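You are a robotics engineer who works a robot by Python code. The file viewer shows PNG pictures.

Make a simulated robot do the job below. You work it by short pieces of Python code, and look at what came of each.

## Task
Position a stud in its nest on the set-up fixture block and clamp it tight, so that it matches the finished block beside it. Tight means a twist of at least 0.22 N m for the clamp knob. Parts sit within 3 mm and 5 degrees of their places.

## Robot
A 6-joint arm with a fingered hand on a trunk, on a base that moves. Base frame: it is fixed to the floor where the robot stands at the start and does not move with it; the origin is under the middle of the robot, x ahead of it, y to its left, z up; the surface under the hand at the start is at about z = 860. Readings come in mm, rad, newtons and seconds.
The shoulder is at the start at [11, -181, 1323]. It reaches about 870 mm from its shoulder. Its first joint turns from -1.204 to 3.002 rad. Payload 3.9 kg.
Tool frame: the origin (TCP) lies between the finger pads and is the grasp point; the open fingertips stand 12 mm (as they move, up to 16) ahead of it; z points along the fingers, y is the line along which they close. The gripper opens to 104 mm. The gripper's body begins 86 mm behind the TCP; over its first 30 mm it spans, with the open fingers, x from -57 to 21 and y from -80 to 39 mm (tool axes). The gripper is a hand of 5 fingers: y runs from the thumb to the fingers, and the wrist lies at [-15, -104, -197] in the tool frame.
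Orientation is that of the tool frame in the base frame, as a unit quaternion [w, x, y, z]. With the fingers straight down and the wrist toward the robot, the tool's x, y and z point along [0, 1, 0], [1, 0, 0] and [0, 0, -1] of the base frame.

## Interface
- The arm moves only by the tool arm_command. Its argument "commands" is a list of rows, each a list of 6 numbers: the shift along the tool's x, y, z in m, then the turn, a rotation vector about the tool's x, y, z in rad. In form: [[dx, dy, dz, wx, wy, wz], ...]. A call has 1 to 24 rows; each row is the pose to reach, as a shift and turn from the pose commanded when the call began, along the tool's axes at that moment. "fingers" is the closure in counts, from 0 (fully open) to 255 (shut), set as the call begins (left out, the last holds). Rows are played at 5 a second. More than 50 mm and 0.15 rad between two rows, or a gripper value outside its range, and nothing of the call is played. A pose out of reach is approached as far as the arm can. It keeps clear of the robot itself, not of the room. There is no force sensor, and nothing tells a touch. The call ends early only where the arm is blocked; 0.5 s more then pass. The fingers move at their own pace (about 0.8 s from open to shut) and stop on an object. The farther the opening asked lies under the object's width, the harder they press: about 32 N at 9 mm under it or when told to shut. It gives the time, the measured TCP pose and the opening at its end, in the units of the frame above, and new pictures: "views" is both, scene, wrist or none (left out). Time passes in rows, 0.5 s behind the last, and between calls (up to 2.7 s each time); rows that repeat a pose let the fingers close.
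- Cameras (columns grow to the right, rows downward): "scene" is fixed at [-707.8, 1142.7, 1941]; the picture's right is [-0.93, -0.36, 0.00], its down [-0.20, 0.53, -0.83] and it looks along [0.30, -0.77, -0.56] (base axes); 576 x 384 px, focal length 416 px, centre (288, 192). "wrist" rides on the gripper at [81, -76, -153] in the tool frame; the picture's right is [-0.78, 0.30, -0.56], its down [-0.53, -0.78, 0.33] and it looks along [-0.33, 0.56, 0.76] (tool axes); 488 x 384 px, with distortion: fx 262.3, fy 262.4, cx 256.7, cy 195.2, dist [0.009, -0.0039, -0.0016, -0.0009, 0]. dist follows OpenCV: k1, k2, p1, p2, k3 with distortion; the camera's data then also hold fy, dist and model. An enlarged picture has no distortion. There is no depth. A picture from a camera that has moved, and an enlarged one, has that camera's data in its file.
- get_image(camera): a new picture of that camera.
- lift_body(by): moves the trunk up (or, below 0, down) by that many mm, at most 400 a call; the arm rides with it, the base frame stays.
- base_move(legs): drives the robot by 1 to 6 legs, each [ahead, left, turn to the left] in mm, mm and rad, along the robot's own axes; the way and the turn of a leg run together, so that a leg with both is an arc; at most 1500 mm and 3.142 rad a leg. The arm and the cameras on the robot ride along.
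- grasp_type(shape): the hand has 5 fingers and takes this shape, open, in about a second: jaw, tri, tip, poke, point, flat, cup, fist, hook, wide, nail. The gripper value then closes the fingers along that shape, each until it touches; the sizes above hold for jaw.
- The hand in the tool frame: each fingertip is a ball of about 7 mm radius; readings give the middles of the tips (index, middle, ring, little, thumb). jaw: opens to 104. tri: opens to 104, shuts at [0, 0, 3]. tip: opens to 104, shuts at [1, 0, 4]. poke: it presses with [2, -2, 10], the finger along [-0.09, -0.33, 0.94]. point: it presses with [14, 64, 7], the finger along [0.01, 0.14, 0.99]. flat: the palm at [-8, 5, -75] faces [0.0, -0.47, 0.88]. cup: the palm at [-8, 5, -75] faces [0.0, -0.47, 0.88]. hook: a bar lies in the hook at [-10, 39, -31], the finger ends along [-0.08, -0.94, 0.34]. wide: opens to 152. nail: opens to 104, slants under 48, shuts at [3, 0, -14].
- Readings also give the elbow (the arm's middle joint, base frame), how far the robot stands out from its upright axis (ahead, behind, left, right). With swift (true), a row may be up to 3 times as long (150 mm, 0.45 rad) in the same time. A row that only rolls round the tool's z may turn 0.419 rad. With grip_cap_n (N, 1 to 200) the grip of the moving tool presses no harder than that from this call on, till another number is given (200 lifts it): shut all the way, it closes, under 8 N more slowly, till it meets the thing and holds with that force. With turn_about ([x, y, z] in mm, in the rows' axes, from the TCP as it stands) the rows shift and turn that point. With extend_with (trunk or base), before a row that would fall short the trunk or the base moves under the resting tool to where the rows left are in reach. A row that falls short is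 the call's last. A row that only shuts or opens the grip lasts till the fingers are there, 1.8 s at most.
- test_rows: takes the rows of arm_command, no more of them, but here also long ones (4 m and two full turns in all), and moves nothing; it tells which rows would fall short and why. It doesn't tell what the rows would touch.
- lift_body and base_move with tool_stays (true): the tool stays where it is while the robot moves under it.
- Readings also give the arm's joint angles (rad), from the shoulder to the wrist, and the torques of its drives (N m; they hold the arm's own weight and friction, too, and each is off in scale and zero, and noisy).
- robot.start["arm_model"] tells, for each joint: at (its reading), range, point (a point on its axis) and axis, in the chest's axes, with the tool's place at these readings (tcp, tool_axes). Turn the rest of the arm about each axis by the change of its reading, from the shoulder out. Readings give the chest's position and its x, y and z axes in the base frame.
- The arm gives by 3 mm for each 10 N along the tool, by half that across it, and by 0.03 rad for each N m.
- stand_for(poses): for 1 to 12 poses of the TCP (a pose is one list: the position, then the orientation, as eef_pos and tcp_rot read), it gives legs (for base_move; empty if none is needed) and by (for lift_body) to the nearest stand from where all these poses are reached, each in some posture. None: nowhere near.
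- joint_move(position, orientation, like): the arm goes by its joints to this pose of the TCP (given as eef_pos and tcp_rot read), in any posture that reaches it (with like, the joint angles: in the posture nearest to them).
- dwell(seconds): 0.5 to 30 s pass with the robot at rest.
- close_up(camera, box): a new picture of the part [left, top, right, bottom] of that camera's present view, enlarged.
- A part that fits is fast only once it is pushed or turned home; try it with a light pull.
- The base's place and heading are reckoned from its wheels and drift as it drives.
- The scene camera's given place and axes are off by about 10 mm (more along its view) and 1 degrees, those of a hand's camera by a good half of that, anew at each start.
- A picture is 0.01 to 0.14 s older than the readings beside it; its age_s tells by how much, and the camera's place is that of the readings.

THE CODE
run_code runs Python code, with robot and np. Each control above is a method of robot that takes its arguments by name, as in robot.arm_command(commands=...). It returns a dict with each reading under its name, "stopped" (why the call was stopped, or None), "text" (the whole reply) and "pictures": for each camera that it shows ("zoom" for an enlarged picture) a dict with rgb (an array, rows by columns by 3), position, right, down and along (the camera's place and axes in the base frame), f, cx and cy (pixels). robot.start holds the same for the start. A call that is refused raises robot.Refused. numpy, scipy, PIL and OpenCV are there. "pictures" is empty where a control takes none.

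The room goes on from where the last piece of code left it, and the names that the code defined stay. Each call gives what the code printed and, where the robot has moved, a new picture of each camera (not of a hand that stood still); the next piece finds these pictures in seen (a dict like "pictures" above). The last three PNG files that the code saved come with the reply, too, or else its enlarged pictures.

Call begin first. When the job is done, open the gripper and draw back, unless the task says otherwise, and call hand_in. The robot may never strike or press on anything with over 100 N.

Request:
begin()

```text
The code runs in /workdir/runs/start0.
clock: 0.0
eef_pos: [451.9, -382.2, 1065.3]
tcp_rot: [0.0, 0.708, 0.707, 0.001]
finger_gap: 103.5
shape: jaw
fingertips: [[6.4, 58.4, 3.5], [-11.2, 59.3, 4.0], [-28.0, 58.8, 0.1], [-43.3, 56.8, -18.9], [-0.4, -58.6, 2.1]]
joint angles: [0.145, 0.923, 0.0, 2.131, 0.778, -1.443, 0.44]
joint torques: [10.22, 9.69, 0.55, 5.87, -0.92, 0.94, 0.01]
elbow: [69.5, -444.0, 1129.3]
trunk travel left (down, up): [-425.0, 32.0]
robot x, y, heading: [-4.3, -2.5, -0.003]
stands out: [529.0, 284.0, 284.0, 529.0]
chest position: [-29.2, -5.5, 1322.7]
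chest axes: [[1.0, 0.0, -0.0038], [0.0, 1.0, 0.0036], [0.0038, -0.0036, 1.0]]
at 0 s; pictures: scene, wrist
```

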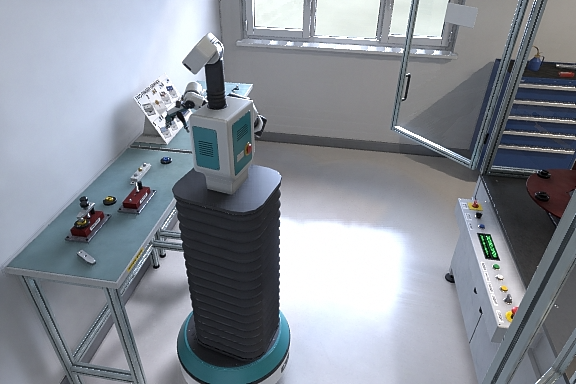

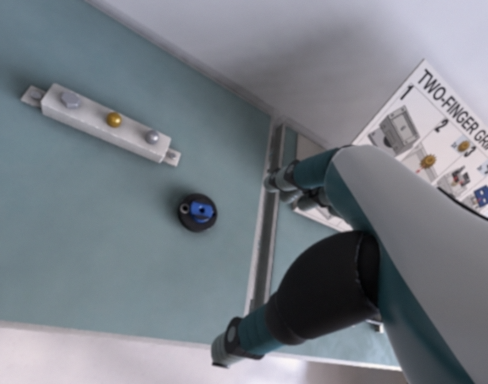

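```python
import numpy as np
from PIL import Image
print({k:(v if k!='pictures' else None) for k,v in robot.start.items() if k not in('text',)})
for k,p in robot.start['pictures'].items():
    print(k,{a:b for a,b in p.items() if a!='rgb'})
r=robot.close_up(camera='scene',box=[50,140,194,280])
print(r['text'])
r=robot.close_up(camera='scene',box=[55,185,130,250])
r=robot.close_up(camera='scene',box=[105,150,180,220])
```

```text
{'stopped': None, 'clock': 0.0, 'eef_pos': [451.9, -382.2, 1065.3], 'tcp_rot': [0.0, 0.708, 0.707, 0.001], 'finger_gap': 103.5, 'shape': 'jaw', 'fingertips': [[6.4, 58.4, 3.5], [-11.2, 59.3, 4.0], [-28.0, 58.8, 0.1], [-43.3, 56.8, -18.9], [-0.4, -58.6, 2.1]], 'joint angles': [0.145, 0.923, 0.0, 2.131, 0.778, -1.443, 0.44], 'joint torques': [10.22, 9.69, 0.55, 5.87, -0.92, 0.94, 0.01], 'elbow': [69.5, -444.0, 1129.3], 'trunk travel left (down, up)': [-425.0, 32.0], 'robot x, y, heading': [-4.3, -2.5, -0.003], 'stands out': [529.0, 284.0, 284.0, 529.0], 'chest position': [-29.2, -5.5, 1322.7], 'chest axes': [[1.0, 0.0, -0.0038], [0.0, 1.0, 0.0036], [0.0038, -0.0036, 1.0]], 'pictures': None, 'arm_model': {'at': [0.14556, 0.92276, 0.0, 2.13087, 0.77911, -1.44356, 0.44017], 'range': [[-1.15192, 2.96706], [-0.40143, 2.56563], [0.0, 0.0], [0.03491, 2.51327], [-2.86234, 2.86234], [-2.00713, 2.00713], [-3.00197, 3.00197]], 'point': [[39.6, -106.9, 1.5], [39.6, -176.6, 1.7], [48.3, -255.9, -57.3], [98.1, -441.1, -190.6], [192.8, -420.1, -160.8], [376.9, -388.3, -54.1], [410.2, -388.6, -97.9]], 'axis': [[0.0, -1.0, 0.0036], [-0.9894, -0.0005, -0.1453], [0.0, 0.0, 0.0], [-0.1159, -0.6007, 0.791], [0.7916, 0.4251, 0.4388], [0.3391, -0.9032, 0.2632], [0.6046, -0.0052, -0.7965]], 'slides': [False, False, False, False, False, False, False], 'tcp': [482.0, -374.5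, -251.1], 'tool_axes': [[0.0004, 1.0, -0.0062], [1.0, -0.0004, 0.0035], [0.0035, -0.0062, -1.0]]}}
scene {'position': array([-707.8, 1142.7, 1941. ]), 'right': array([-0.9323, -0.3616,  0.    ]), 'down': array([-0.2042,  0.5265, -0.8252]), 'along': array([ 0.2984, -0.7694, -0.5648]), 'f': 416.5, 'cx': 288.0, 'cy': 192.0, 'age_s': 0.038}
wrist {'position': array([ 375.4, -301.4, 1218.3]), 'right': array([ 0.296 , -0.7777,  0.5545]), 'down': array([-0.7775, -0.5334, -0.3331]), 'along': array([ 0.5549, -0.3326, -0.7625]), 'f': 262.3, 'cx': 256.7, 'cy': 195.2, 'fy': 262.4, 'dist': array([ 0.009 , -0.0039, -0.0016, -0.0009,  0.    ]), 'model': 'radial', 'age_s': 0.045}
2.74 times; it has an f, cx and cy of its own
at 0 s; pictures: 002_zoom.png, 003_zoom.png, 004_zoom.png
```

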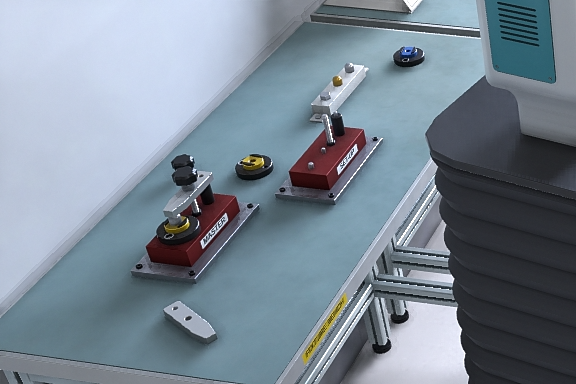

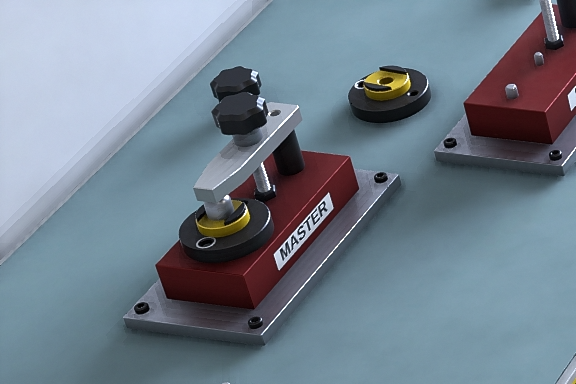

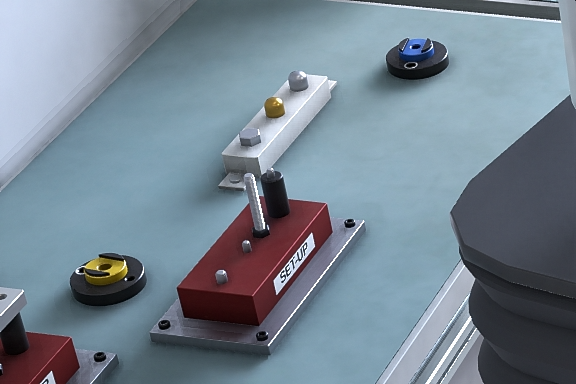

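```python
r=robot.close_up(camera='scene',box=[65,190,115,240])
r=robot.close_up(camera='scene',box=[115,160,165,215])
r=robot.close_up(camera='wrist',box=[10,60,230,240])
```

```text
at 0 s; pictures: 005_zoom.png, 006_zoom.png, 007_zoom.png
```

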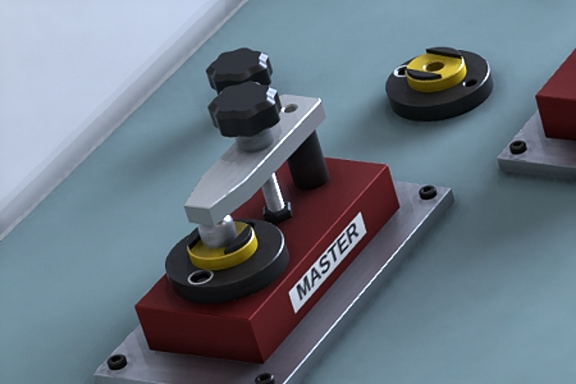

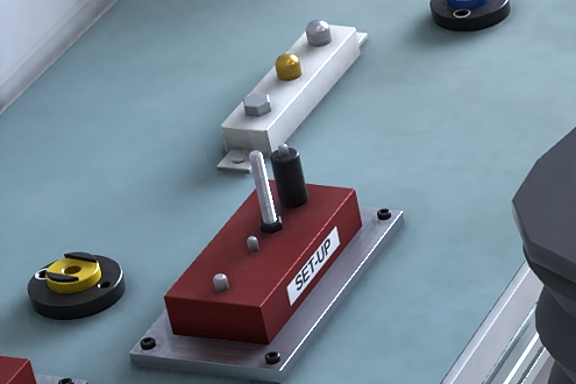

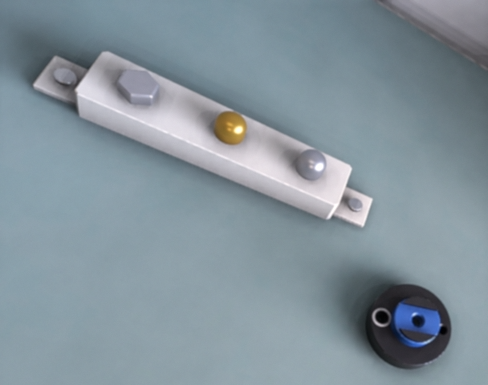

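```python
import cv2
from scipy.spatial.transform import Rotation as Rot
def ray(p,u,v):
    if 'dist' in p and p.get('dist') is not None:
        K=np.array([[p['f'],0,p['cx']],[0,p.get('fy',p['f']),p['cy']],[0,0,1]])
        x,y=cv2.undistortPoints(np.array([[[u,v]]],float),K,np.array(p['dist']))[0,0]
    else:
        x=(u-p['cx'])/p['f'];y=(v-p['cy'])/p.get('fy',p['f'])
    d=np.array(p['along'])+x*np.array(p['right'])+y*np.array(p['down'])
    return np.array(p['position'],float),d/np.linalg.norm(d)
def onz(p,u,v,z):
    o,d=ray(p,u,v);return o+d*(z-o[2])/d[2]
def proj(p,X):
    X=np.array(X,float)-p['position']
    c=np.array([X@p['right'],X@p['down'],X@p['along']])
    x,y=c[0]/c[2],c[1]/c[2]
    if p.get('dist') is not None:
        k1,k2,p1,p2,k3=p['dist'];r2=x*x+y*y;s=1+k1*r2+k2*r2*r2
        x,y=x*s+2*p1*x*y+p2*(r2+2*x*x),y*s+p1*(r2+2*y*y)+2*p2*x*y
    return np.array([p['cx']+p['f']*x,p['cy']+p.get('fy',p['f'])*y])
def tri(obs):
    A=np.zeros((3,3));b=np.zeros(3)
    for p,u,v in obs:
        o,d=ray(p,u,v);M=np.eye(3)-np.outer(d,d);A+=M;b+=M@o
    X=np.linalg.solve(A,b)
    return X,[np.round(proj(p,X)-[u,v],1) for p,u,v in obs]
np.set_printoptions(precision=2,suppress=True,linewidth=150)
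S=robot.start['pictures']['scene'];W=robot.start['pictures']['wrist']
for n,(u,v,z) in dict(strap=(86,257,868),master=(87,225,895),yellow=(110,200,875),setup=(137,198,895),rack=(141,172,880),blue=(166,160,875),knob2=(84,200,890),corner1=(7,268,860),corner2=(117,283,860)).items():
    print(n,onz(S,u,v,z))
for n,(u,v,z) in dict(hex=(71,99,890),gold=(114,119,890),silver=(153,137,890),blue=(199,211,875)).items():
    print(n,onz(W,u,v,z))
```

```text
strap [404.04 350.83 868.  ]
master [507.44 224.51 895.  ]
yellow [564.31  32.46 875.  ]
setup [441.17  -1.3  895.  ]
rack [ 579.63 -204.95  880.  ]
blue [ 540.56 -353.9   875.  ]
knob2 [651.75  88.94 890.  ]
corner1 [637.27 493.89 860.  ]
corner2 [215.73 408.72 860.  ]
hex [ 575.74 -171.59  890.  ]
gold [ 585.66 -219.17  890.  ]
silver [ 596.08 -268.28  890.  ]
blue [ 543.55 -374.97  875.  ]
at 0 s; pictures: none, as the robot has not moved
```

```python
def q2R(q): return Rot.from_quat([q[1],q[2],q[3],q[0]]).as_matrix()
def R2q(R):
    x,y,z,w=Rot.from_matrix(R).as_quat();return [float(w),float(x),float(y),float(z)]
RD=np.array([[0,1,0],[1,0,0],[0,0,-1.]])
def Rz(a): return Rot.from_euler('z',a,degrees=True).as_matrix()
def Rx(a): return Rot.from_euler('x',a,degrees=True).as_matrix()
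def Ry(a): return Rot.from_euler('y',a,degrees=True).as_matrix()
def down(yaw): return Rz(yaw)@RD
last=robot.start
AM=robot.start['arm_model']
def fk(q):
    T=np.eye(4);pts=[]
    for i in range(7):
        pts.append((T@np.r_[AM['point'][i],1])[:3])
        a=np.array(AM['axis'][i]);
        if np.linalg.norm(a)<.5: continue
        a=a/np.linalg.norm(a);Ri=Rot.from_rotvec(a*(q[i]-AM['at'][i])).as_matrix();p=np.array(AM['point'][i])
        Ti=np.eye(4);Ti[:3,:3]=Ri;Ti[:3,3]=p-Ri@p;T=T@Ti
    return (T@np.r_[AM['tcp'],1])[:3],T[:3,:3]@np.array(AM['tool_axes']).T,pts
print(fk(AM['at'])[:2])
for nm,p in dict(strap=[404,351,880],setup=[441,0,930],yellow=[564,32,880],knob=[652,89,900],silver=[596,-268,890]).items():
    for yaw in (0,45,90,-45):
        r=robot.stand_for(poses=[p+R2q(down(yaw))])
        print(nm,yaw,r['text'][:200].replace('\n',' | '))
```

```text
(array([ 482. , -374.5, -251.1]), array([[ 0.  ,  1.  ,  0.  ],
       [ 1.  , -0.  , -0.01],
       [-0.01,  0.  , -1.  ]]))
strap 0 legs: [[0.0, 0.0, 1.047]] | by: 0.0
strap 45 legs: [[-75.0, 375.0, 0.0]] | by: 0.0
strap 90 legs: [[0.0, 75.0, 0.0], [0.0, 0.0, 0.524]] | by: 0.0
strap -45 legs: [[-75.0, 300.0, 0.0], [0.0, 0.0, 0.524]] | by: 0.0
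setup 0 legs: [[-150.0, 150.0, 0.0]] | by: 0.0
setup 45 legs: [] | by: 0.0
setup 90 legs: [] | by: 0.0
setup -45 legs: [[-75.0, 150.0, 0.0]] | by: 0.0
yellow 0 legs: [[0.0, 0.0, 0.524]] | by: 0.0
yellow 45 legs: [[0.0, 0.0, 0.262]] | by: 0.0
yellow 90 legs: [[75.0, 0.0, 0.0]] | by: -100.0
yellow -45 legs: [[0.0, 150.0, 0.0]] | by: -100.0
knob 0 legs: [[0.0, 0.0, 0.262]] | by: -200.0
knob 45 legs: [[75.0, 75.0, 0.0]] | by: -100.0
knob 90 legs: [[75.0, 0.0, 0.0], [0.0, 0.0, 0.262]] | by: -200.0
knob -45 legs: [[75.0, 75.0, 0.0], [0.0, 0.0, 0.262]] | by: -100.0
silver 0 legs: [] | by: -100.0
silver 45 legs: [] | by: -200.0
silver 90 legs: [[150.0, -75.0, 0.0]] | by: -100.0
silver -45 legs: [] | by: -100.0
at 0 s; pictures: scene, wrist
```

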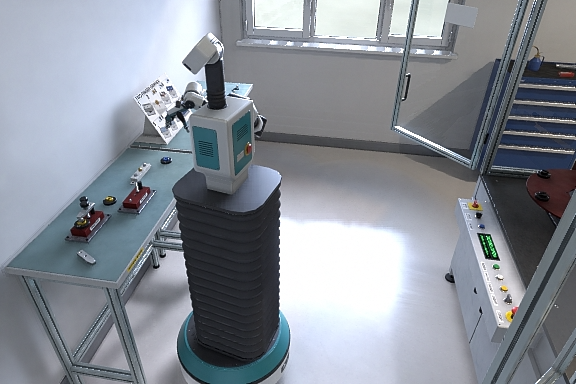

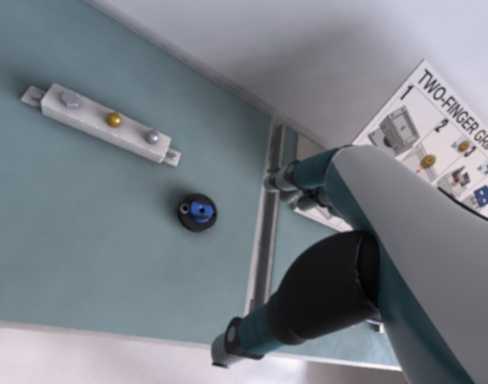

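```python
from scipy.optimize import least_squares
IDX=[0,1,3,4,5,6]
LO=np.array(AM['range'])[IDX,0];HI=np.array(AM['range'])[IDX,1]
AX=[np.array(a)/max(np.linalg.norm(a),1e-9) for a in AM['axis']]
def rodr(a,t):
    K=np.array([[0,-a[2],a[1]],[a[2],0,-a[0]],[-a[1],a[0],0]]);return np.eye(3)+np.sin(t)*K+(1-np.cos(t))*K@K
PT=np.array(AM['point']);TA=np.array(AM['tool_axes']).T
def fkj(q):
    R=np.eye(3);t=np.zeros(3);ps=[];axs=[]
    for i in IDX:
        ps.append(R@PT[i]+t);axs.append(R@AX[i])
        Ri=rodr(AX[i],q[i]-AM['at'][i]);t=t+R@(PT[i]-Ri@PT[i]);R=R@Ri
    p=R@np.array(AM['tcp'])+t
    J=np.array([np.r_[np.cross(a,p-o),a*200] for a,o in zip(axs,ps)]).T
    return p,R@TA,J,ps
def ik(p,R,q0,it=60):
    q=np.array(q0,float)
    for k in range(it):
        pp,RR,J,ps=fkj(q)
        e=np.r_[p-pp,200*Rot.from_matrix(R@RR.T).as_rotvec()]
        if np.linalg.norm(e)<.3: break
        dq=np.linalg.solve(J.T@J+25*np.eye(6),J.T@e)
        dq*=min(1,.3/np.abs(dq).max())
        q[IDX]=np.clip(q[IDX]+dq,LO,HI)
    return q,np.linalg.norm(e)
q0=np.array(AM['at'])
def yawrange(p):
    ok={}
    qs=None
    for y0 in (0,30,60,-30):
        q,e=ik(np.array(p,float),down(y0),q0,100)
        if e<1: qs=q;break
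    if qs is None: return None
    out=[]
    for s in (-1,1):
        q=qs.copy();y=y0
        while abs(y)<200:
            q2,e=ik(np.array(p,float),down(y+10*s),q,25)
            if e>1: break
            q=q2;y+=10*s
        out.append(y)
    return out
for z in (-420,-320,-220):
    print('z',z)
    for x in (400,470,540,610,680):
        print(x,[ (y,yawrange([x,y,z])) for y in (-450,-350,-250,-150,-50,50)])
```

```text
z -420
400 [(-450, [-110, 100]), (-350, [-100, 110]), (-250, [-110, 100]), (-150, [0, 90]), (-50, [60, 80]), (50, None)]
470 [(-450, [-130, 110]), (-350, [-110, 100]), (-250, [-110, 100]), (-150, [-10, 90]), (-50, [50, 100]), (50, None)]
540 [(-450, [-130, 60]), (-350, [-150, 100]), (-250, [-130, 110]), (-150, [-130, 110]), (-50, [30, 140]), (50, None)]
610 [(-450, [-100, 30]), (-350, [-110, 60]), (-250, [-110, 80]), (-150, [-100, 90]), (-50, [10, 100]), (50, [50, 90])]
680 [(-450, [-50, -10]), (-350, [-70, 20]), (-250, [-70, 40]), (-150, [-60, 50]), (-50, [-50, 60]), (50, [30, 50])]
z -320
400 [(-450, [60, 100]), (-350, [60, 100]), (-250, [-90, 100]), (-150, [20, 70]), (-50, None), (50, None)]
470 [(-450, [-90, 80]), (-350, [-90, 90]), (-250, [-90, 90]), (-150, [0, 70]), (-50, [60, 60]), (50, None)]
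540 [(-450, [-130, 80]), (-350, [-100, 80]), (-250, [-100, 80]), (-150, [-20, 80]), (-50, [40, 80]), (50, None)]
610 [(-450, [-110, 50]), (-350, [-120, 80]), (-250, [-130, 100]), (-150, [-120, 110]), (-50, [20, 110]), (50, None)]
680 [(-450, [-70, 10]), (-350, [-80, 40]), (-250, [-90, 60]), (-150, [-80, 70]), (-50, [-10, 70]), (50, [40, 70])]
z -220
400 [(-450, None), (-350, [-30, -30]), (-250, [30, 90]), (-150, None), (-50, None), (50, None)]
470 [(-450, [30, 70]), (-350, [-30, 80]), (-250, [10, 80]), (-150, None), (-50, None), (50, None)]
540 [(-450, [-90, 70]), (-350, [-70, 70]), (-250, [-70, 60]), (-150, [-10, 40]), (-50, None), (50, None)]
610 [(-450, [-120, 50]), (-350, [-110, 80]), (-250, [-90, 70]), (-150, [-90, 70]), (-50, [20, 80]), (50, None)]
680 [(-450, [-80, 20]), (-350, [-90, 50]), (-250, [-90, 70]), (-150, [-80, 80]), (-50, [0, 80]), (50, [50, 70])]
at 0 s; pictures: none, as the robot has not moved
```

```python
for u,v in [(5,322),(100,330),(200,340),(330,357)]: print(onz(W,u,v,860))
for u,v in [(117,282),(130,260),(150,232),(165,207)]: print(onz(S,u,v,860))
for u,v in [(7,268),(70,203),(133,146)]: print('back',onz(S,u,v,860))
for u,v in [(100,10),(190,66),(272,118)]: print('backw',onz(W,u,v,860))
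r=robot.close_up(camera='scene',box=[0,200,290,384])
```

```text
[ 350.12 -264.    860.  ]
[ 369.74 -342.14  860.  ]
[ 396.3  -455.78  860.  ]
[ 445.08 -688.87  860.  ]
[218.9  404.93 860.  ]
[248.34 298.54 860.  ]
[278.6  137.27 860.  ]
[322.02 -27.64 860.  ]
back [637.27 493.89 860.  ]
back [731.43  99.23 860.  ]
back [ 816.51 -438.83  860.  ]
backw [760.89 -92.41 860.  ]
backw [ 792.42 -240.69  860.  ]
backw [ 828.92 -426.82  860.  ]
at 0 s; pictures: 029_zoom.png
```

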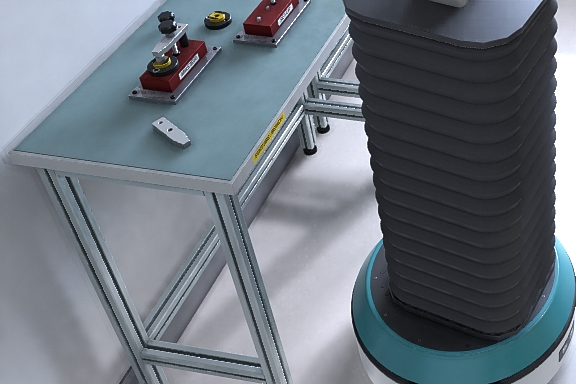

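```python
def upd(r):
    global last
    last=r
    if r.get('stopped'): print('STOPPED:',r['stopped'])
    return r
def pose(): return np.array(last['eef_pos'],float),q2R(last['tcp_rot'])
def show(r=None):
    r=r or last
    print({k:r[k] for k in ('clock','eef_pos','tcp_rot','finger_gap','joint angles','robot x, y, heading','chest position') if k in r})
r=upd(robot.base_move(legs=[[-50,0,0],[0,0,0.21],[0,200,0]]))
print(r['text'])
```

```text
clock: 3.4
eef_pos: [431.9, -86.4, 1066.2]
tcp_rot: [0.0, 0.63, 0.777, 0.0]
finger_gap: 103.6
shape: jaw
fingertips: [[6.4, 58.4, 3.5], [-11.2, 59.3, 4.0], [-28.0, 58.8, 0.1], [-43.3, 56.8, -18.9], [-0.4, -58.6, 2.1]]
joint angles: [0.15, 0.92, 0.0, 2.131, 0.778, -1.449, 0.44]
joint torques: [9.48, 9.7, 0.83, 5.31, -0.85, 0.97, -0.06]
elbow: [68.7, -229.2, 1129.3]
trunk travel left (down, up): [-425.0, 32.0]
robot x, y, heading: [-84.8, 186.4, 0.207]
stands out: [529.0, 316.0, 284.0, 527.0]
chest position: [-116.2, 182.2, 1322.9]
chest axes: [[0.9782, 0.2075, -0.0038], [-0.2075, 0.9782, 0.0024], [0.0042, -0.0016, 1.0]]
at 3 s; pictures: scene, wrist
```

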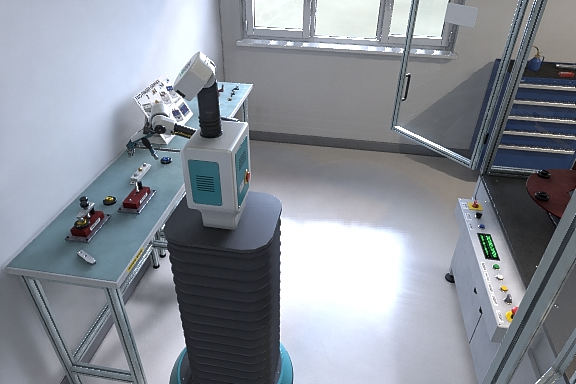

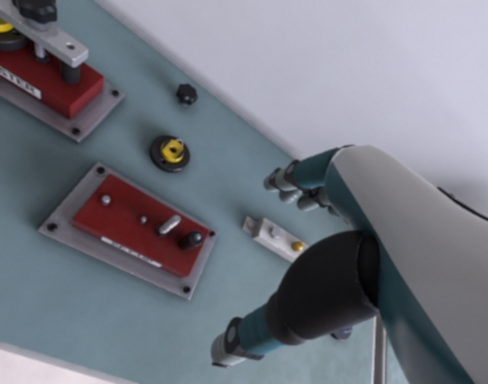

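```python
V={}
V['a']=seen['wrist']
def zoom(c,w=100,cam='wrist'):
    W_,H_=(488,384) if cam=='wrist' else (576,384)
    h=w*H_/W_
    l=min(max(c[0]-w/2,0),W_-w);t=min(max(c[1]-h/2,0),H_-h)
    r=robot.close_up(camera=cam,box=[int(round(l)),int(round(t)),int(round(l+w)),int(round(t+h))])
    return r['pictures']['zoom']
V['a_set']=zoom((128,230),200)
V['a_nest']=zoom((172,153),82)
V['a_knob']=zoom((187,95),82)
print({k:v for k,v in V['a_set'].items() if k!='rgb'})
print({k:v for k,v in V['a'].items() if k!='rgb'})
```

```text
{'position': array([ 340.9,  -21.6, 1220.1]), 'right': array([ 0.45, -0.7 ,  0.56]), 'down': array([-0.65, -0.68, -0.33]), 'along': array([ 0.61, -0.21, -0.76]), 'f': 640.0, 'cx': 556.2, 'cy': 107.5, 'age_s': 0.031}
{'position': array([ 340.9,  -21.6, 1220.1]), 'right': array([ 0.45, -0.7 ,  0.56]), 'down': array([-0.65, -0.68, -0.33]), 'along': array([ 0.61, -0.21, -0.76]), 'f': 262.3, 'cx': 256.7, 'cy': 195.2, 'fy': 262.4, 'dist': array([ 0.01, -0.  , -0.  , -0.  ,  0.  ]), 'model': 'radial', 'age_s': 0.031}
at 3 s; pictures: 032_zoom.png, 033_zoom.png, 034_zoom.png
```

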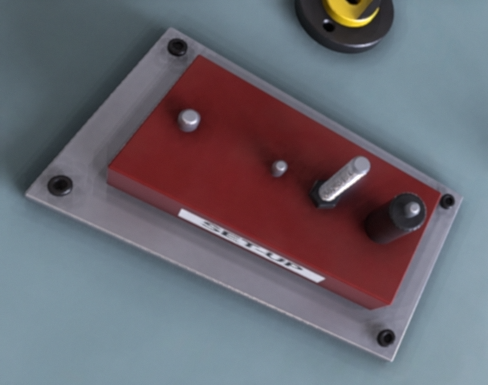

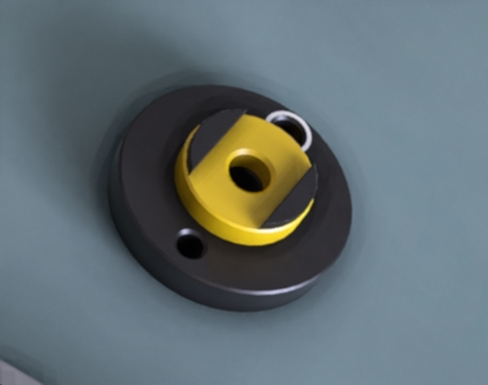

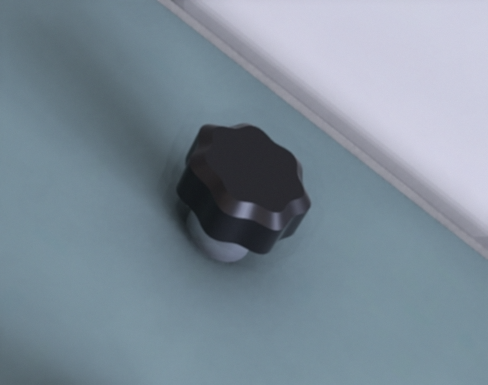

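```python
cmd=None
def sync():
    global cmd
    cmd=pose()
sync()
def rows_for(way,step=30,astep=0.11):
    p0,R0=cmd;rows=[];pp,RR=p0,R0
    for p,R in way:
        p=np.array(p,float)
        rv=Rot.from_matrix(RR.T@R).as_rotvec()
        n=max(1,int(np.ceil(max(np.linalg.norm(p-pp)/step,np.linalg.norm(rv)/astep))))
        for i in range(1,n+1):
            rows.append((pp+(p-pp)*i/n,RR@Rot.from_rotvec(rv*i/n).as_matrix()))
        pp,RR=p,R
    return rows
def rel(base,pr):
    p0,R0=base;p,R=pr
    return [float(x) for x in np.r_[R0.T@(p-p0)/1000,Rot.from_matrix(R0.T@R).as_rotvec()]]
def play(rows,**kw):
    global cmd
    r=None
    for i in range(0,len(rows),24):
        ch=rows[i:i+24]
        r=upd(robot.arm_command(commands=[rel(cmd,x) for x in ch],**kw))
        if r.get('stopped'):
            print(r['text']);sync();return r
        cmd=ch[-1]
    return r
def go(p=None,R=None,step=30,astep=0.11,hold=0,**kw):
    p=cmd[0] if p is None else np.array(p,float);R=cmd[1] if R is None else R
    rows=rows_for([(p,R)],step,astep);rows+= [rows[-1]]*hold
    r=play(rows,**kw)
    pm,Rm=pose()
    e=pm-p;ea=np.degrees(Rot.from_matrix(Rm@R.T).as_rotvec())
    if np.linalg.norm(e)>3 or np.linalg.norm(ea)>1.5: print('off by',e,ea)
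    return r
def test(way):
    r=robot.test_rows(commands=[rel(cmd,(np.array(p,float),R)) for p,R in way]);print(r['text'][:600]);return r
def chest(): return np.array(last['chest position']),np.array(last['chest axes']).T
def reach(p,R):
    c,C=chest();q,e=ik(C.T@(np.array(p,float)-c),C.T@R,np.array(last['joint angles']),100);return np.round(q,2),round(e,1)
CAMP=np.array([81,-76,-153.]);CAMZ=np.array([-0.33,0.56,0.76])
def campos(p,R): return np.array(p)+R@CAMP
for p,y in [([480,120,1065],60),([500,150,1065],70),([520,150,1065],80)]:
    print(reach(p,down(y)),campos(p,down(y)),down(y)@CAMZ);test([(p,down(y))])
```

```text
(array([ 0.65,  0.13,  0.  ,  1.75,  0.63, -1.87, -0.54]), np.float64(0.0)) [ 371.85   94.68 1218.  ] [ 0.57  0.32 -0.76]
every row is in reach
fingertips at the last pose, as now bent (base frame): [[505.0, 174.0, 1064.0], [520.0, 166.0, 1063.0], [535.0, 158.0, 1067.0], [547.0, 148.0, 1086.0], [451.0, 69.0, 1065.0]]
(array([ 0.76,  0.07,  0.  ,  1.56,  0.64, -1.88, -0.72]), np.float64(0.2)) [ 397.89  106.29 1218.  ] [ 0.5   0.41 -0.76]
every row is in reach
fingertips at the last pose, as now bent (base frame): [[515.0, 207.0, 1064.0], [531.0, 202.0, 1063.0], [547.0, 196.0, 1067.0], [561.0, 189.0, 1086.0], [481.0, 95.0, 1065.0]]
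(array([ 0.87,  0.09,  0.  ,  1.35,  0.71, -1.89, -0.91]), np.float64(0.0)) [ 427.03   89.22 1218.  ] [ 0.42  0.49 -0.76]
every row is in reach
fingertips at the last pose, as now bent (base frame): [[525.0, 209.0, 1064.0], [542.0, 207.0, 1063.0], [559.0, 204.0, 1067.0], [573.0, 199.0, 1086.0], [511.0, 92.0, 1065.0]]
at 3 s; pictures: scene, wrist
```

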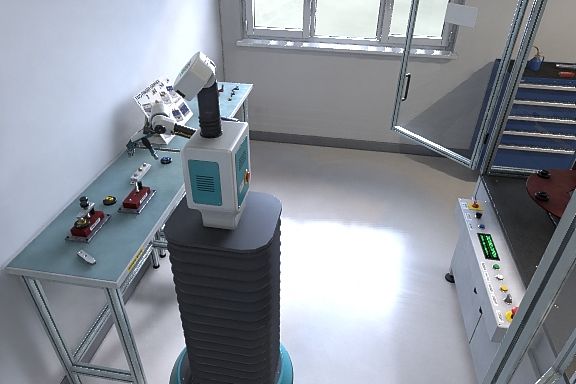

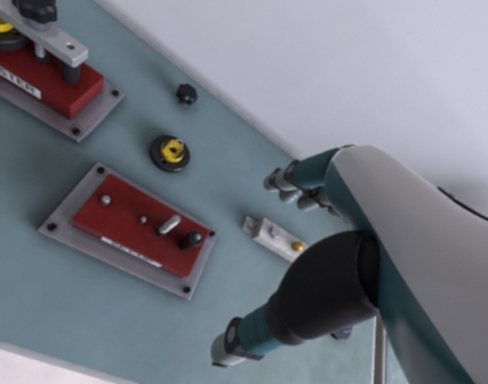

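```python
r=go([480,120,1065],down(60),views='wrist');show()
V['b']=r['pictures']['wrist']
print(proj(V['b'],[507,224,920]),proj(V['b'],[404,351,868]))
V['b_master']=zoom(proj(V['b'],[520,200,920]),190)
V['b_stud']=zoom(proj(V['b'],[505,250,920]),82)
```

```text
off by [ 1.2 -0.3  3.4] [-0.02  0.36 -0.02]
{'clock': 6.1, 'eef_pos': [481.2, 119.7, 1068.4], 'tcp_rot': [-0.003, 0.259, 0.966, -0.001], 'finger_gap': 103.6, 'joint angles': [0.661, 0.124, 0.0, 1.749, 0.62, -1.89, -0.534], 'robot x, y, heading': [-84.8, 186.3, 0.207], 'chest position': [-114.3, 181.6, 1322.4]}
[201.14 185.82] [110.29 107.21]
at 6 s; pictures: scene, wrist, 040_zoom.png, 041_zoom.png
```

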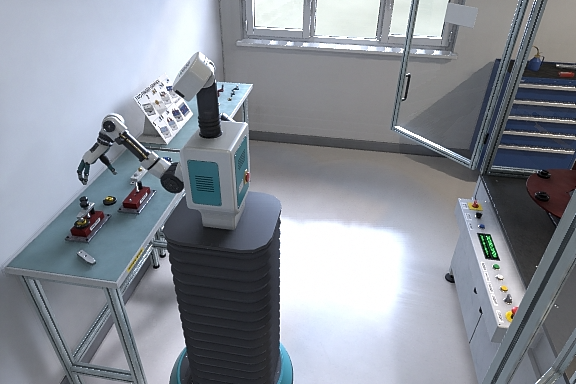

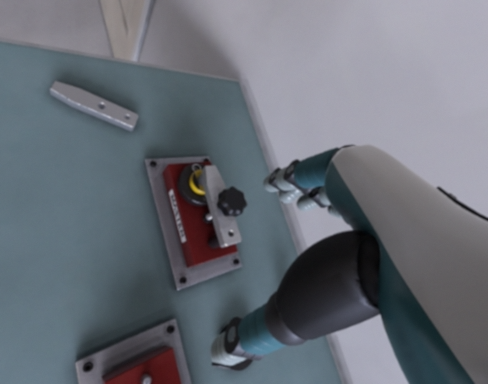

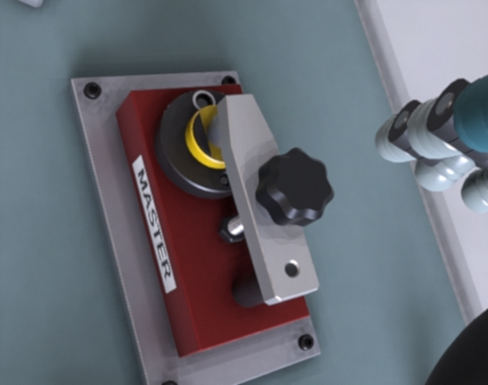

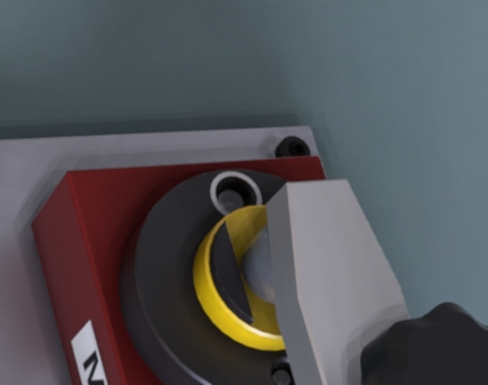

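```python
V['b_strap']=zoom((95,105),110)
z1=zoom((84,219),30,'scene')
z2=zoom((86,257),40,'scene')
```

```text
at 6 s; pictures: 043_zoom.png, 044_zoom.png, 045_zoom.png
```

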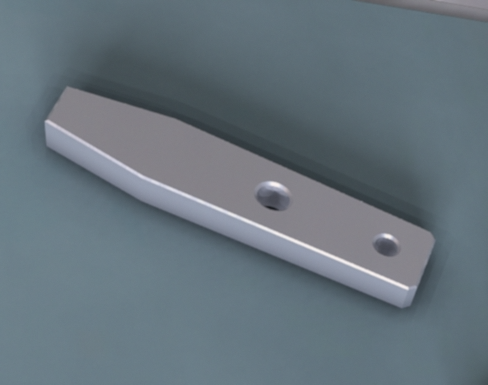

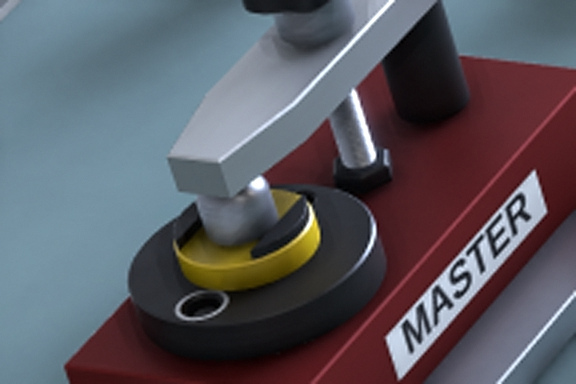

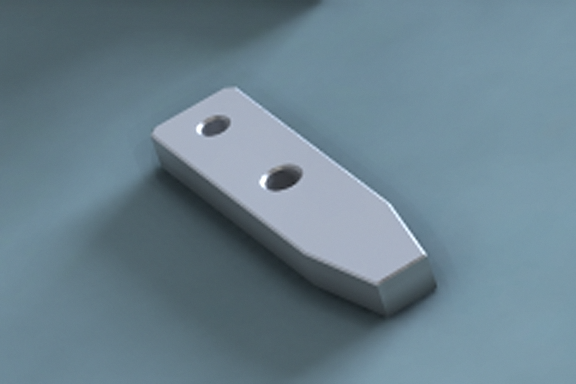

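```python
import time
t=time.time();z=zoom((200,200),81);print(time.time()-t,z['rgb'].shape,z['f'],z['cx'],z['cy'])
t=time.time();r=robot.close_up(camera='wrist',box=[150,150,231,214]);z=r['pictures']['zoom'];print(time.time()-t,z['rgb'].shape,z['f'],z['cx'],z['cy'],r['text'])
t=time.time();r=robot.close_up(camera='wrist',box=[122,96,244,192]);z=r['pictures']['zoom'];print(time.time()-t,z['rgb'].shape,z['f'],z['cx'],z['cy'],r['text'])
p,R=pose();w=V['b']
print(R.T@(w['position']-p),R.T@w['right'],R.T@w['down'],R.T@w['along'])
for k in ('a',):
    for n,(u,v,zz) in dict(pin1=(189,118,900),pin2=(280,166,900),stud=(325,195,895),heel=(383,228,890),c1=(200,54,890),c2=(108,168,890),c3=(390,305,890),c4=(440,194,890)).items(): print(n,onz(V['a_set'],u,v,zz))
```

```text
0.9564056396484375 (385, 488, 3) 1578.1 584.7 163.6
0.6563324928283691 (385, 488, 3) 1580.1 641.9 271.7 6.02 times; it has an f, cx and cy of its own
0.6086559295654297 (385, 488, 3) 1052.9 538.8 397.0 4.01 times; it has an f, cx and cy of its own
[  81.85  -76.12 -150.61] [-0.78  0.3  -0.56] [-0.53 -0.78  0.33] [-0.34  0.56  0.76]
pin1 [442.16  30.75 900.  ]
pin2 [452.22 -13.2  900.  ]
stud [457.38 -38.7  895.  ]
heel [465.69 -72.93 890.  ]
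c1 [472.61  52.44 890.  ]
c2 [406.73  37.74 890.  ]
c3 [ 437.52 -100.63  890.  ]
c4 [502.08 -86.14 890.  ]
at 6 s; pictures: 046_zoom.png, 047_zoom.png, 048_zoom.png
```

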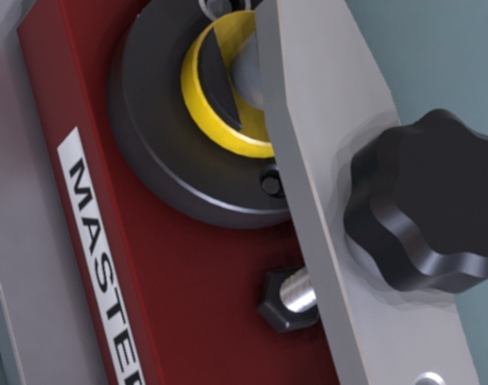

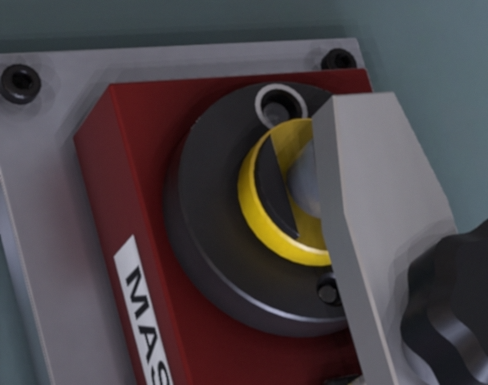

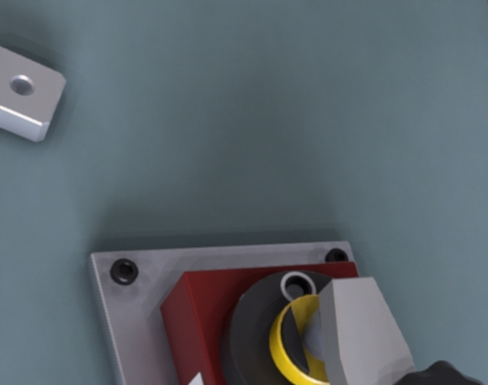

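```python
def camtool(w):
    p,R=pose();return R.T@(w['position']-p)
print(V['b']['position'],seen['wrist']['position'],z['position'])
for i in range(4):
    r=upd(robot.dwell(seconds=1));w=robot.get_image(camera='wrist')['pictures']['wrist']
    print(r['eef_pos'],r['tcp_rot'],w['position'],camtool(w),r['joint angles'],r['joint torques'],r['chest position'])
```

```text
[ 373.2   94.8 1219.7] [ 373.2   94.8 1219.7] [ 373.2   94.8 1219.7]
[481.2, 119.5, 1068.4] [-0.003, 0.259, 0.966, -0.001] [ 373.3   94.6 1219.7] [  81.77  -76.07 -150.61] [0.661, 0.124, 0.0, 1.747, 0.62, -1.89, -0.534] [17.21, 1.2, 0.87, 8.24, -0.18, 0.85, -0.02] [-114.4, 181.4, 1322.4]
[481.2, 119.5, 1068.4] [-0.003, 0.259, 0.966, -0.001] [ 373.3   94.6 1219.7] [  81.77  -76.07 -150.61] [0.661, 0.124, 0.0, 1.747, 0.62, -1.89, -0.534] [17.05, 0.71, 0.78, 8.61, -0.15, 0.86, -0.01] [-114.4, 181.4, 1322.4]
[481.2, 119.5, 1068.4] [-0.003, 0.259, 0.966, -0.001] [ 373.3   94.7 1219.7] [  81.82  -75.98 -150.61] [0.661, 0.124, 0.0, 1.747, 0.62, -1.89, -0.534] [17.09, 0.96, 0.98, 8.47, -0.19, 0.85, 0.0] [-114.4, 181.4, 1322.4]
[481.2, 119.5, 1068.4] [-0.003, 0.259, 0.966, -0.001] [ 373.3   94.6 1219.7] [  81.77  -76.07 -150.61] [0.661, 0.124, 0.0, 1.747, 0.62, -1.89, -0.534] [16.98, 0.88, 0.5, 8.65, -0.16, 0.81, 0.05] [-114.4, 181.4, 1322.4]
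at 10 s; pictures: scene, wrist
```

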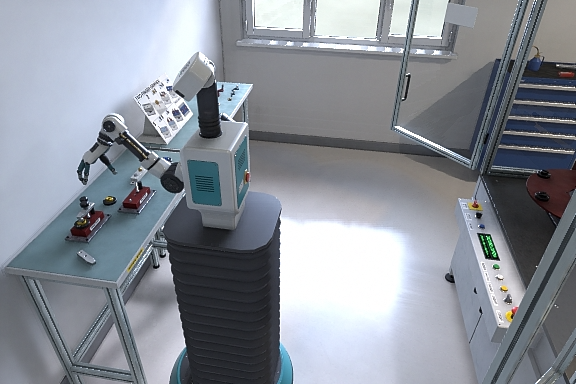

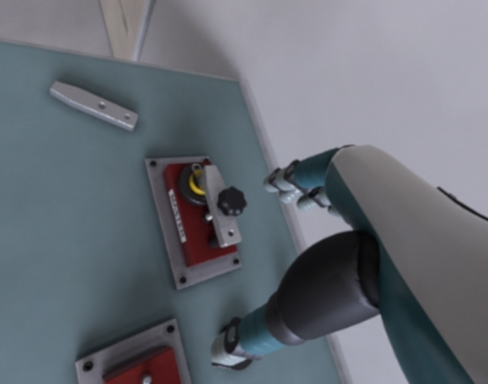

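```python
import pickle,os
def mosaic(box,zf=4):
    # returns an undistorted pinhole picture of the wrist view's box, stitched from enlargements
    l,t,r_,b=[int(round(x)) for x in box];l=max(l,0);t=max(t,0);r_=min(r_,488);b=min(b,384)
    tw,th={4:(122,96),6:(81,64),3:(163,128),2:(244,192)}[zf]
    nx=max(1,int(np.ceil((r_-l-4)/(tw-4))));ny=max(1,int(np.ceil((b-t-4)/(th-4))))
    xs=np.linspace(l,r_-tw,nx) if nx>1 else [(l+r_-tw)/2]
    ys=np.linspace(t,b-th,ny) if ny>1 else [(t+b-th)/2]
    T=[]
    for y in ys:
        for x in xs:
            x0=int(min(max(round(x),0),488-tw));y0=int(min(max(round(y),0),384-th))
            T.append(robot.close_up(camera='wrist',box=[x0,y0,x0+tw,y0+th])['pictures']['zoom'])
    f=T[0]['f']
    x0=min(-z['cx']*f/z['f'] for z in T);y0=min(-z['cy']*f/z['f'] for z in T)
    x1=max((z['rgb'].shape[1]-z['cx'])*f/z['f'] for z in T);y1=max((z['rgb'].shape[0]-z['cy'])*f/z['f'] for z in T)
    Wd,Hd=int(x1-x0),int(y1-y0);acc=np.zeros((Hd,Wd,3));wt=np.zeros((Hd,Wd))
    for z in T:
        s=f/z['f'];M=np.array([[s,0,-x0-z['cx']*s],[0,s,-y0-z['cy']*s]])
        h,w=z['rgb'].shape[:2]
        ww=np.minimum.outer(np.minimum(np.arange(h)+1,h-np.arange(h)),np.minimum(np.arange(w)+1,w-np.arange(w))).clip(0,12).astype(np.float32)
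        a=cv2.warpAffine(z['rgb'].astype(np.float32),M,(Wd,Hd),flags=cv2.INTER_CUBIC,borderMode=cv2.BORDER_REPLICATE);w2=cv2.warpAffine(ww,M,(Wd,Hd))
        acc+=a*w2[...,None];wt+=w2
    out={k:T[0][k] for k in ('position','right','down','along')}
    out.update(rgb=(acc/np.maximum(wt,1e-6)[...,None]).clip(0,255).astype(np.uint8),f=f,cx=-x0,cy=-y0,tcp=pose(),cmd=cmd,q=last['joint angles'],tips=last.get('fingertips'))
    return out
NOM=None
def wristnow(): return robot.get_image(camera='wrist')['pictures']['wrist']
def shot(pts,zf=4,m=8):
    w=wristnow();uv=np.array([proj(w,x) for x in pts])
    o=mosaic([uv[:,0].min()-m,uv[:,1].min()-m,uv[:,0].max()+m,uv[:,1].max()+m],zf);o['full']=w
    return o
cnt=[0]
def save(img,name=None,s=1):
    if isinstance(img,dict): img=img['rgb']
    cnt[0]+=1
    im=Image.fromarray(img)
    if s!=1: im=im.resize((int(im.width*s),int(im.height*s)),Image.LANCZOS)
    fn=f'my{cnt[0]}_{name or ""}.png';im.save(fn);return fn
def settle(): upd(robot.dwell(seconds=0.7))
BLK=[[485,70,868],[390,50,868],[425,-118,868],[520,-98,868],[457,-38,960]]
CV=[]
for p,y in [([480,0,1040],70),([460,-20,1030],40),([455,-30,1060],12)]:
    print(reach(p,down(y)))
    go(p,down(y));settle();o=shot(BLK);CV.append(o);print(pose()[0]-cmd[0],camtool(o),o['rgb'].shape);save(o)
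```

```text
(array([ 0.59,  0.52,  0.  ,  1.65,  1.08, -1.78, -0.74]), np.float64(0.3))
[ 0.1 -0.1  2.2] [  82.54  -75.54 -153.09] (693, 488, 3)
(array([ 0.35,  0.6 ,  0.  ,  1.92,  0.87, -1.56, -0.2 ]), np.float64(0.2))
off by [-0.9  0.5  2.9] [ 0.4   0.32 -0.05]
[-0.7  0.8  2.6] [  82.17  -75.19 -152.15] (770, 672, 3)
(array([ 0.35,  0.49,  0.  ,  2.05,  0.47, -1.7 ,  0.22]), np.float64(0.1))
[0.9 0.3 1.2] [  81.98  -77.93 -152.89] (594, 712, 3)
at 17 s; pictures: scene, wrist, my1_.png, my2_.png, my3_.png
```

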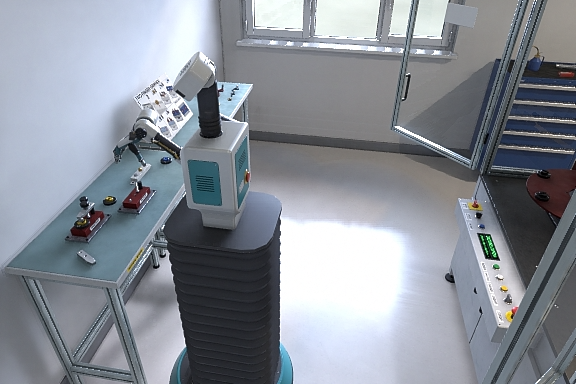

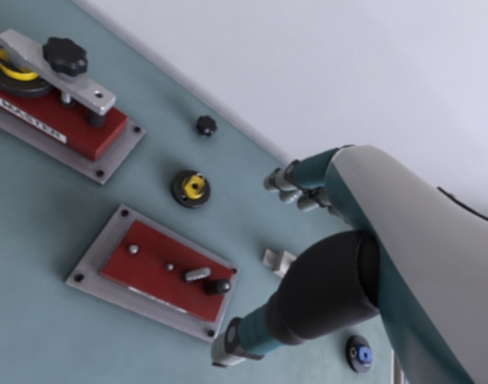

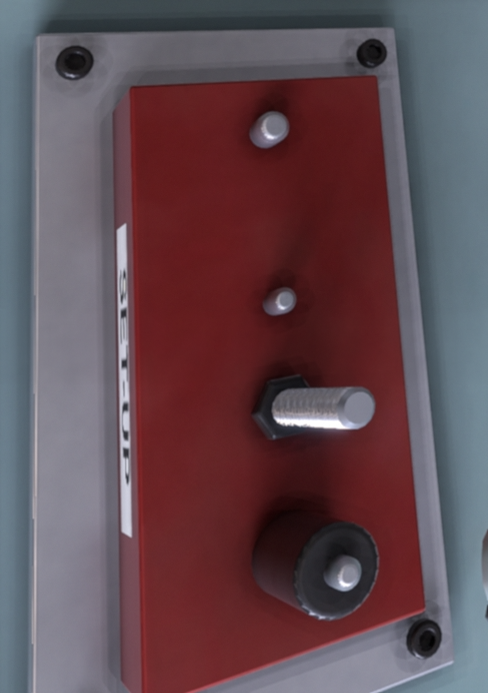

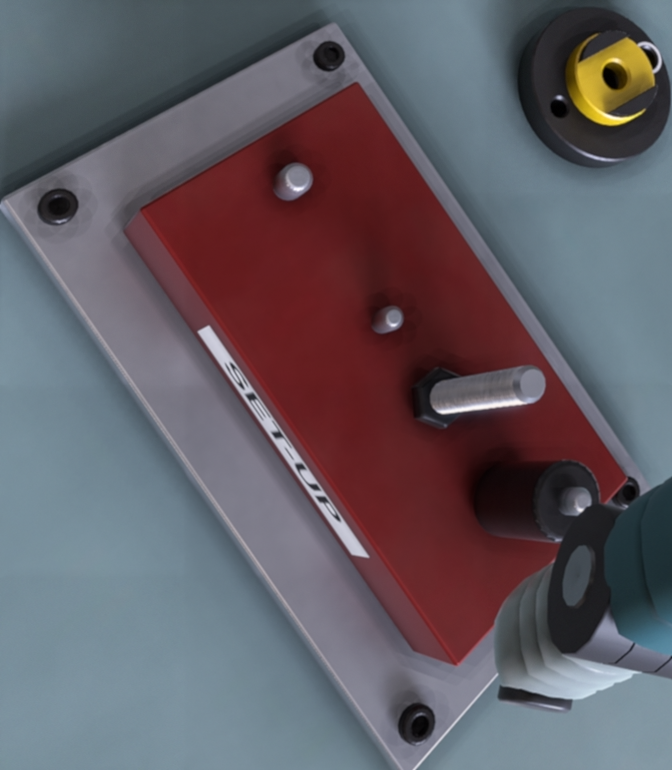

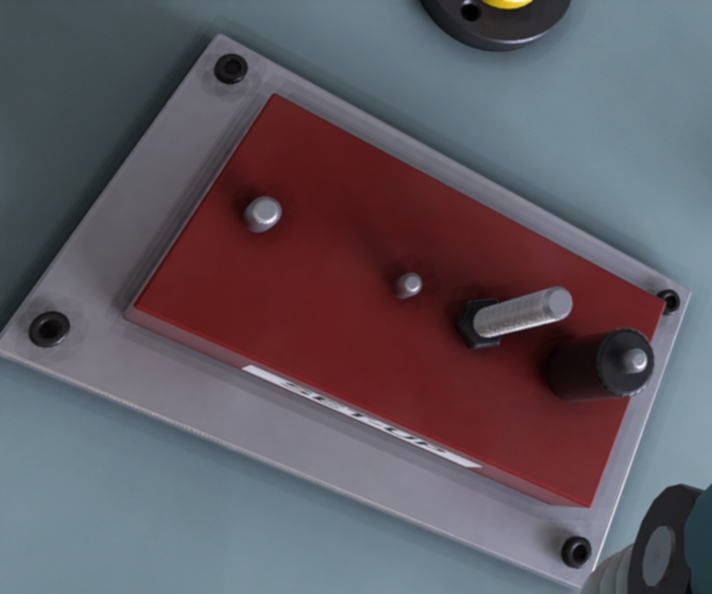

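```python
for p,y in [([455,-45,1030],-15),([460,-50,1040],-45),([460,-50,1030],-75)]:
    print(reach(p,down(y)))
    go(p,down(y));settle();o=shot(BLK,m=14);CV.append(o);print(pose()[0]-cmd[0],camtool(o),o['rgb'].shape);save(o)
```

```text
(array([ 0.34,  0.3 ,  0.  ,  1.97,  0.01, -1.72,  0.46]), np.float64(0.0))
[ 0.6 -0.1  0.1] [  81.71  -77.28 -152.33] (534, 783, 3)
(array([ 0.46,  0.13,  0.  ,  1.8 , -0.41, -1.84,  0.76]), np.float64(0.0))
[0.4 1.1 0.3] [  82.28  -77.67 -154.3 ] (730, 840, 3)
(array([ 0.57,  0.06,  0.  ,  1.56, -0.66, -1.97,  1.18]), np.float64(0.0))
[1.1 1.4 0.3] [  81.23  -76.7  -152.41] (762, 764, 3)
at 23 s; pictures: scene, wrist, my4_.png, my5_.png, my6_.png
```

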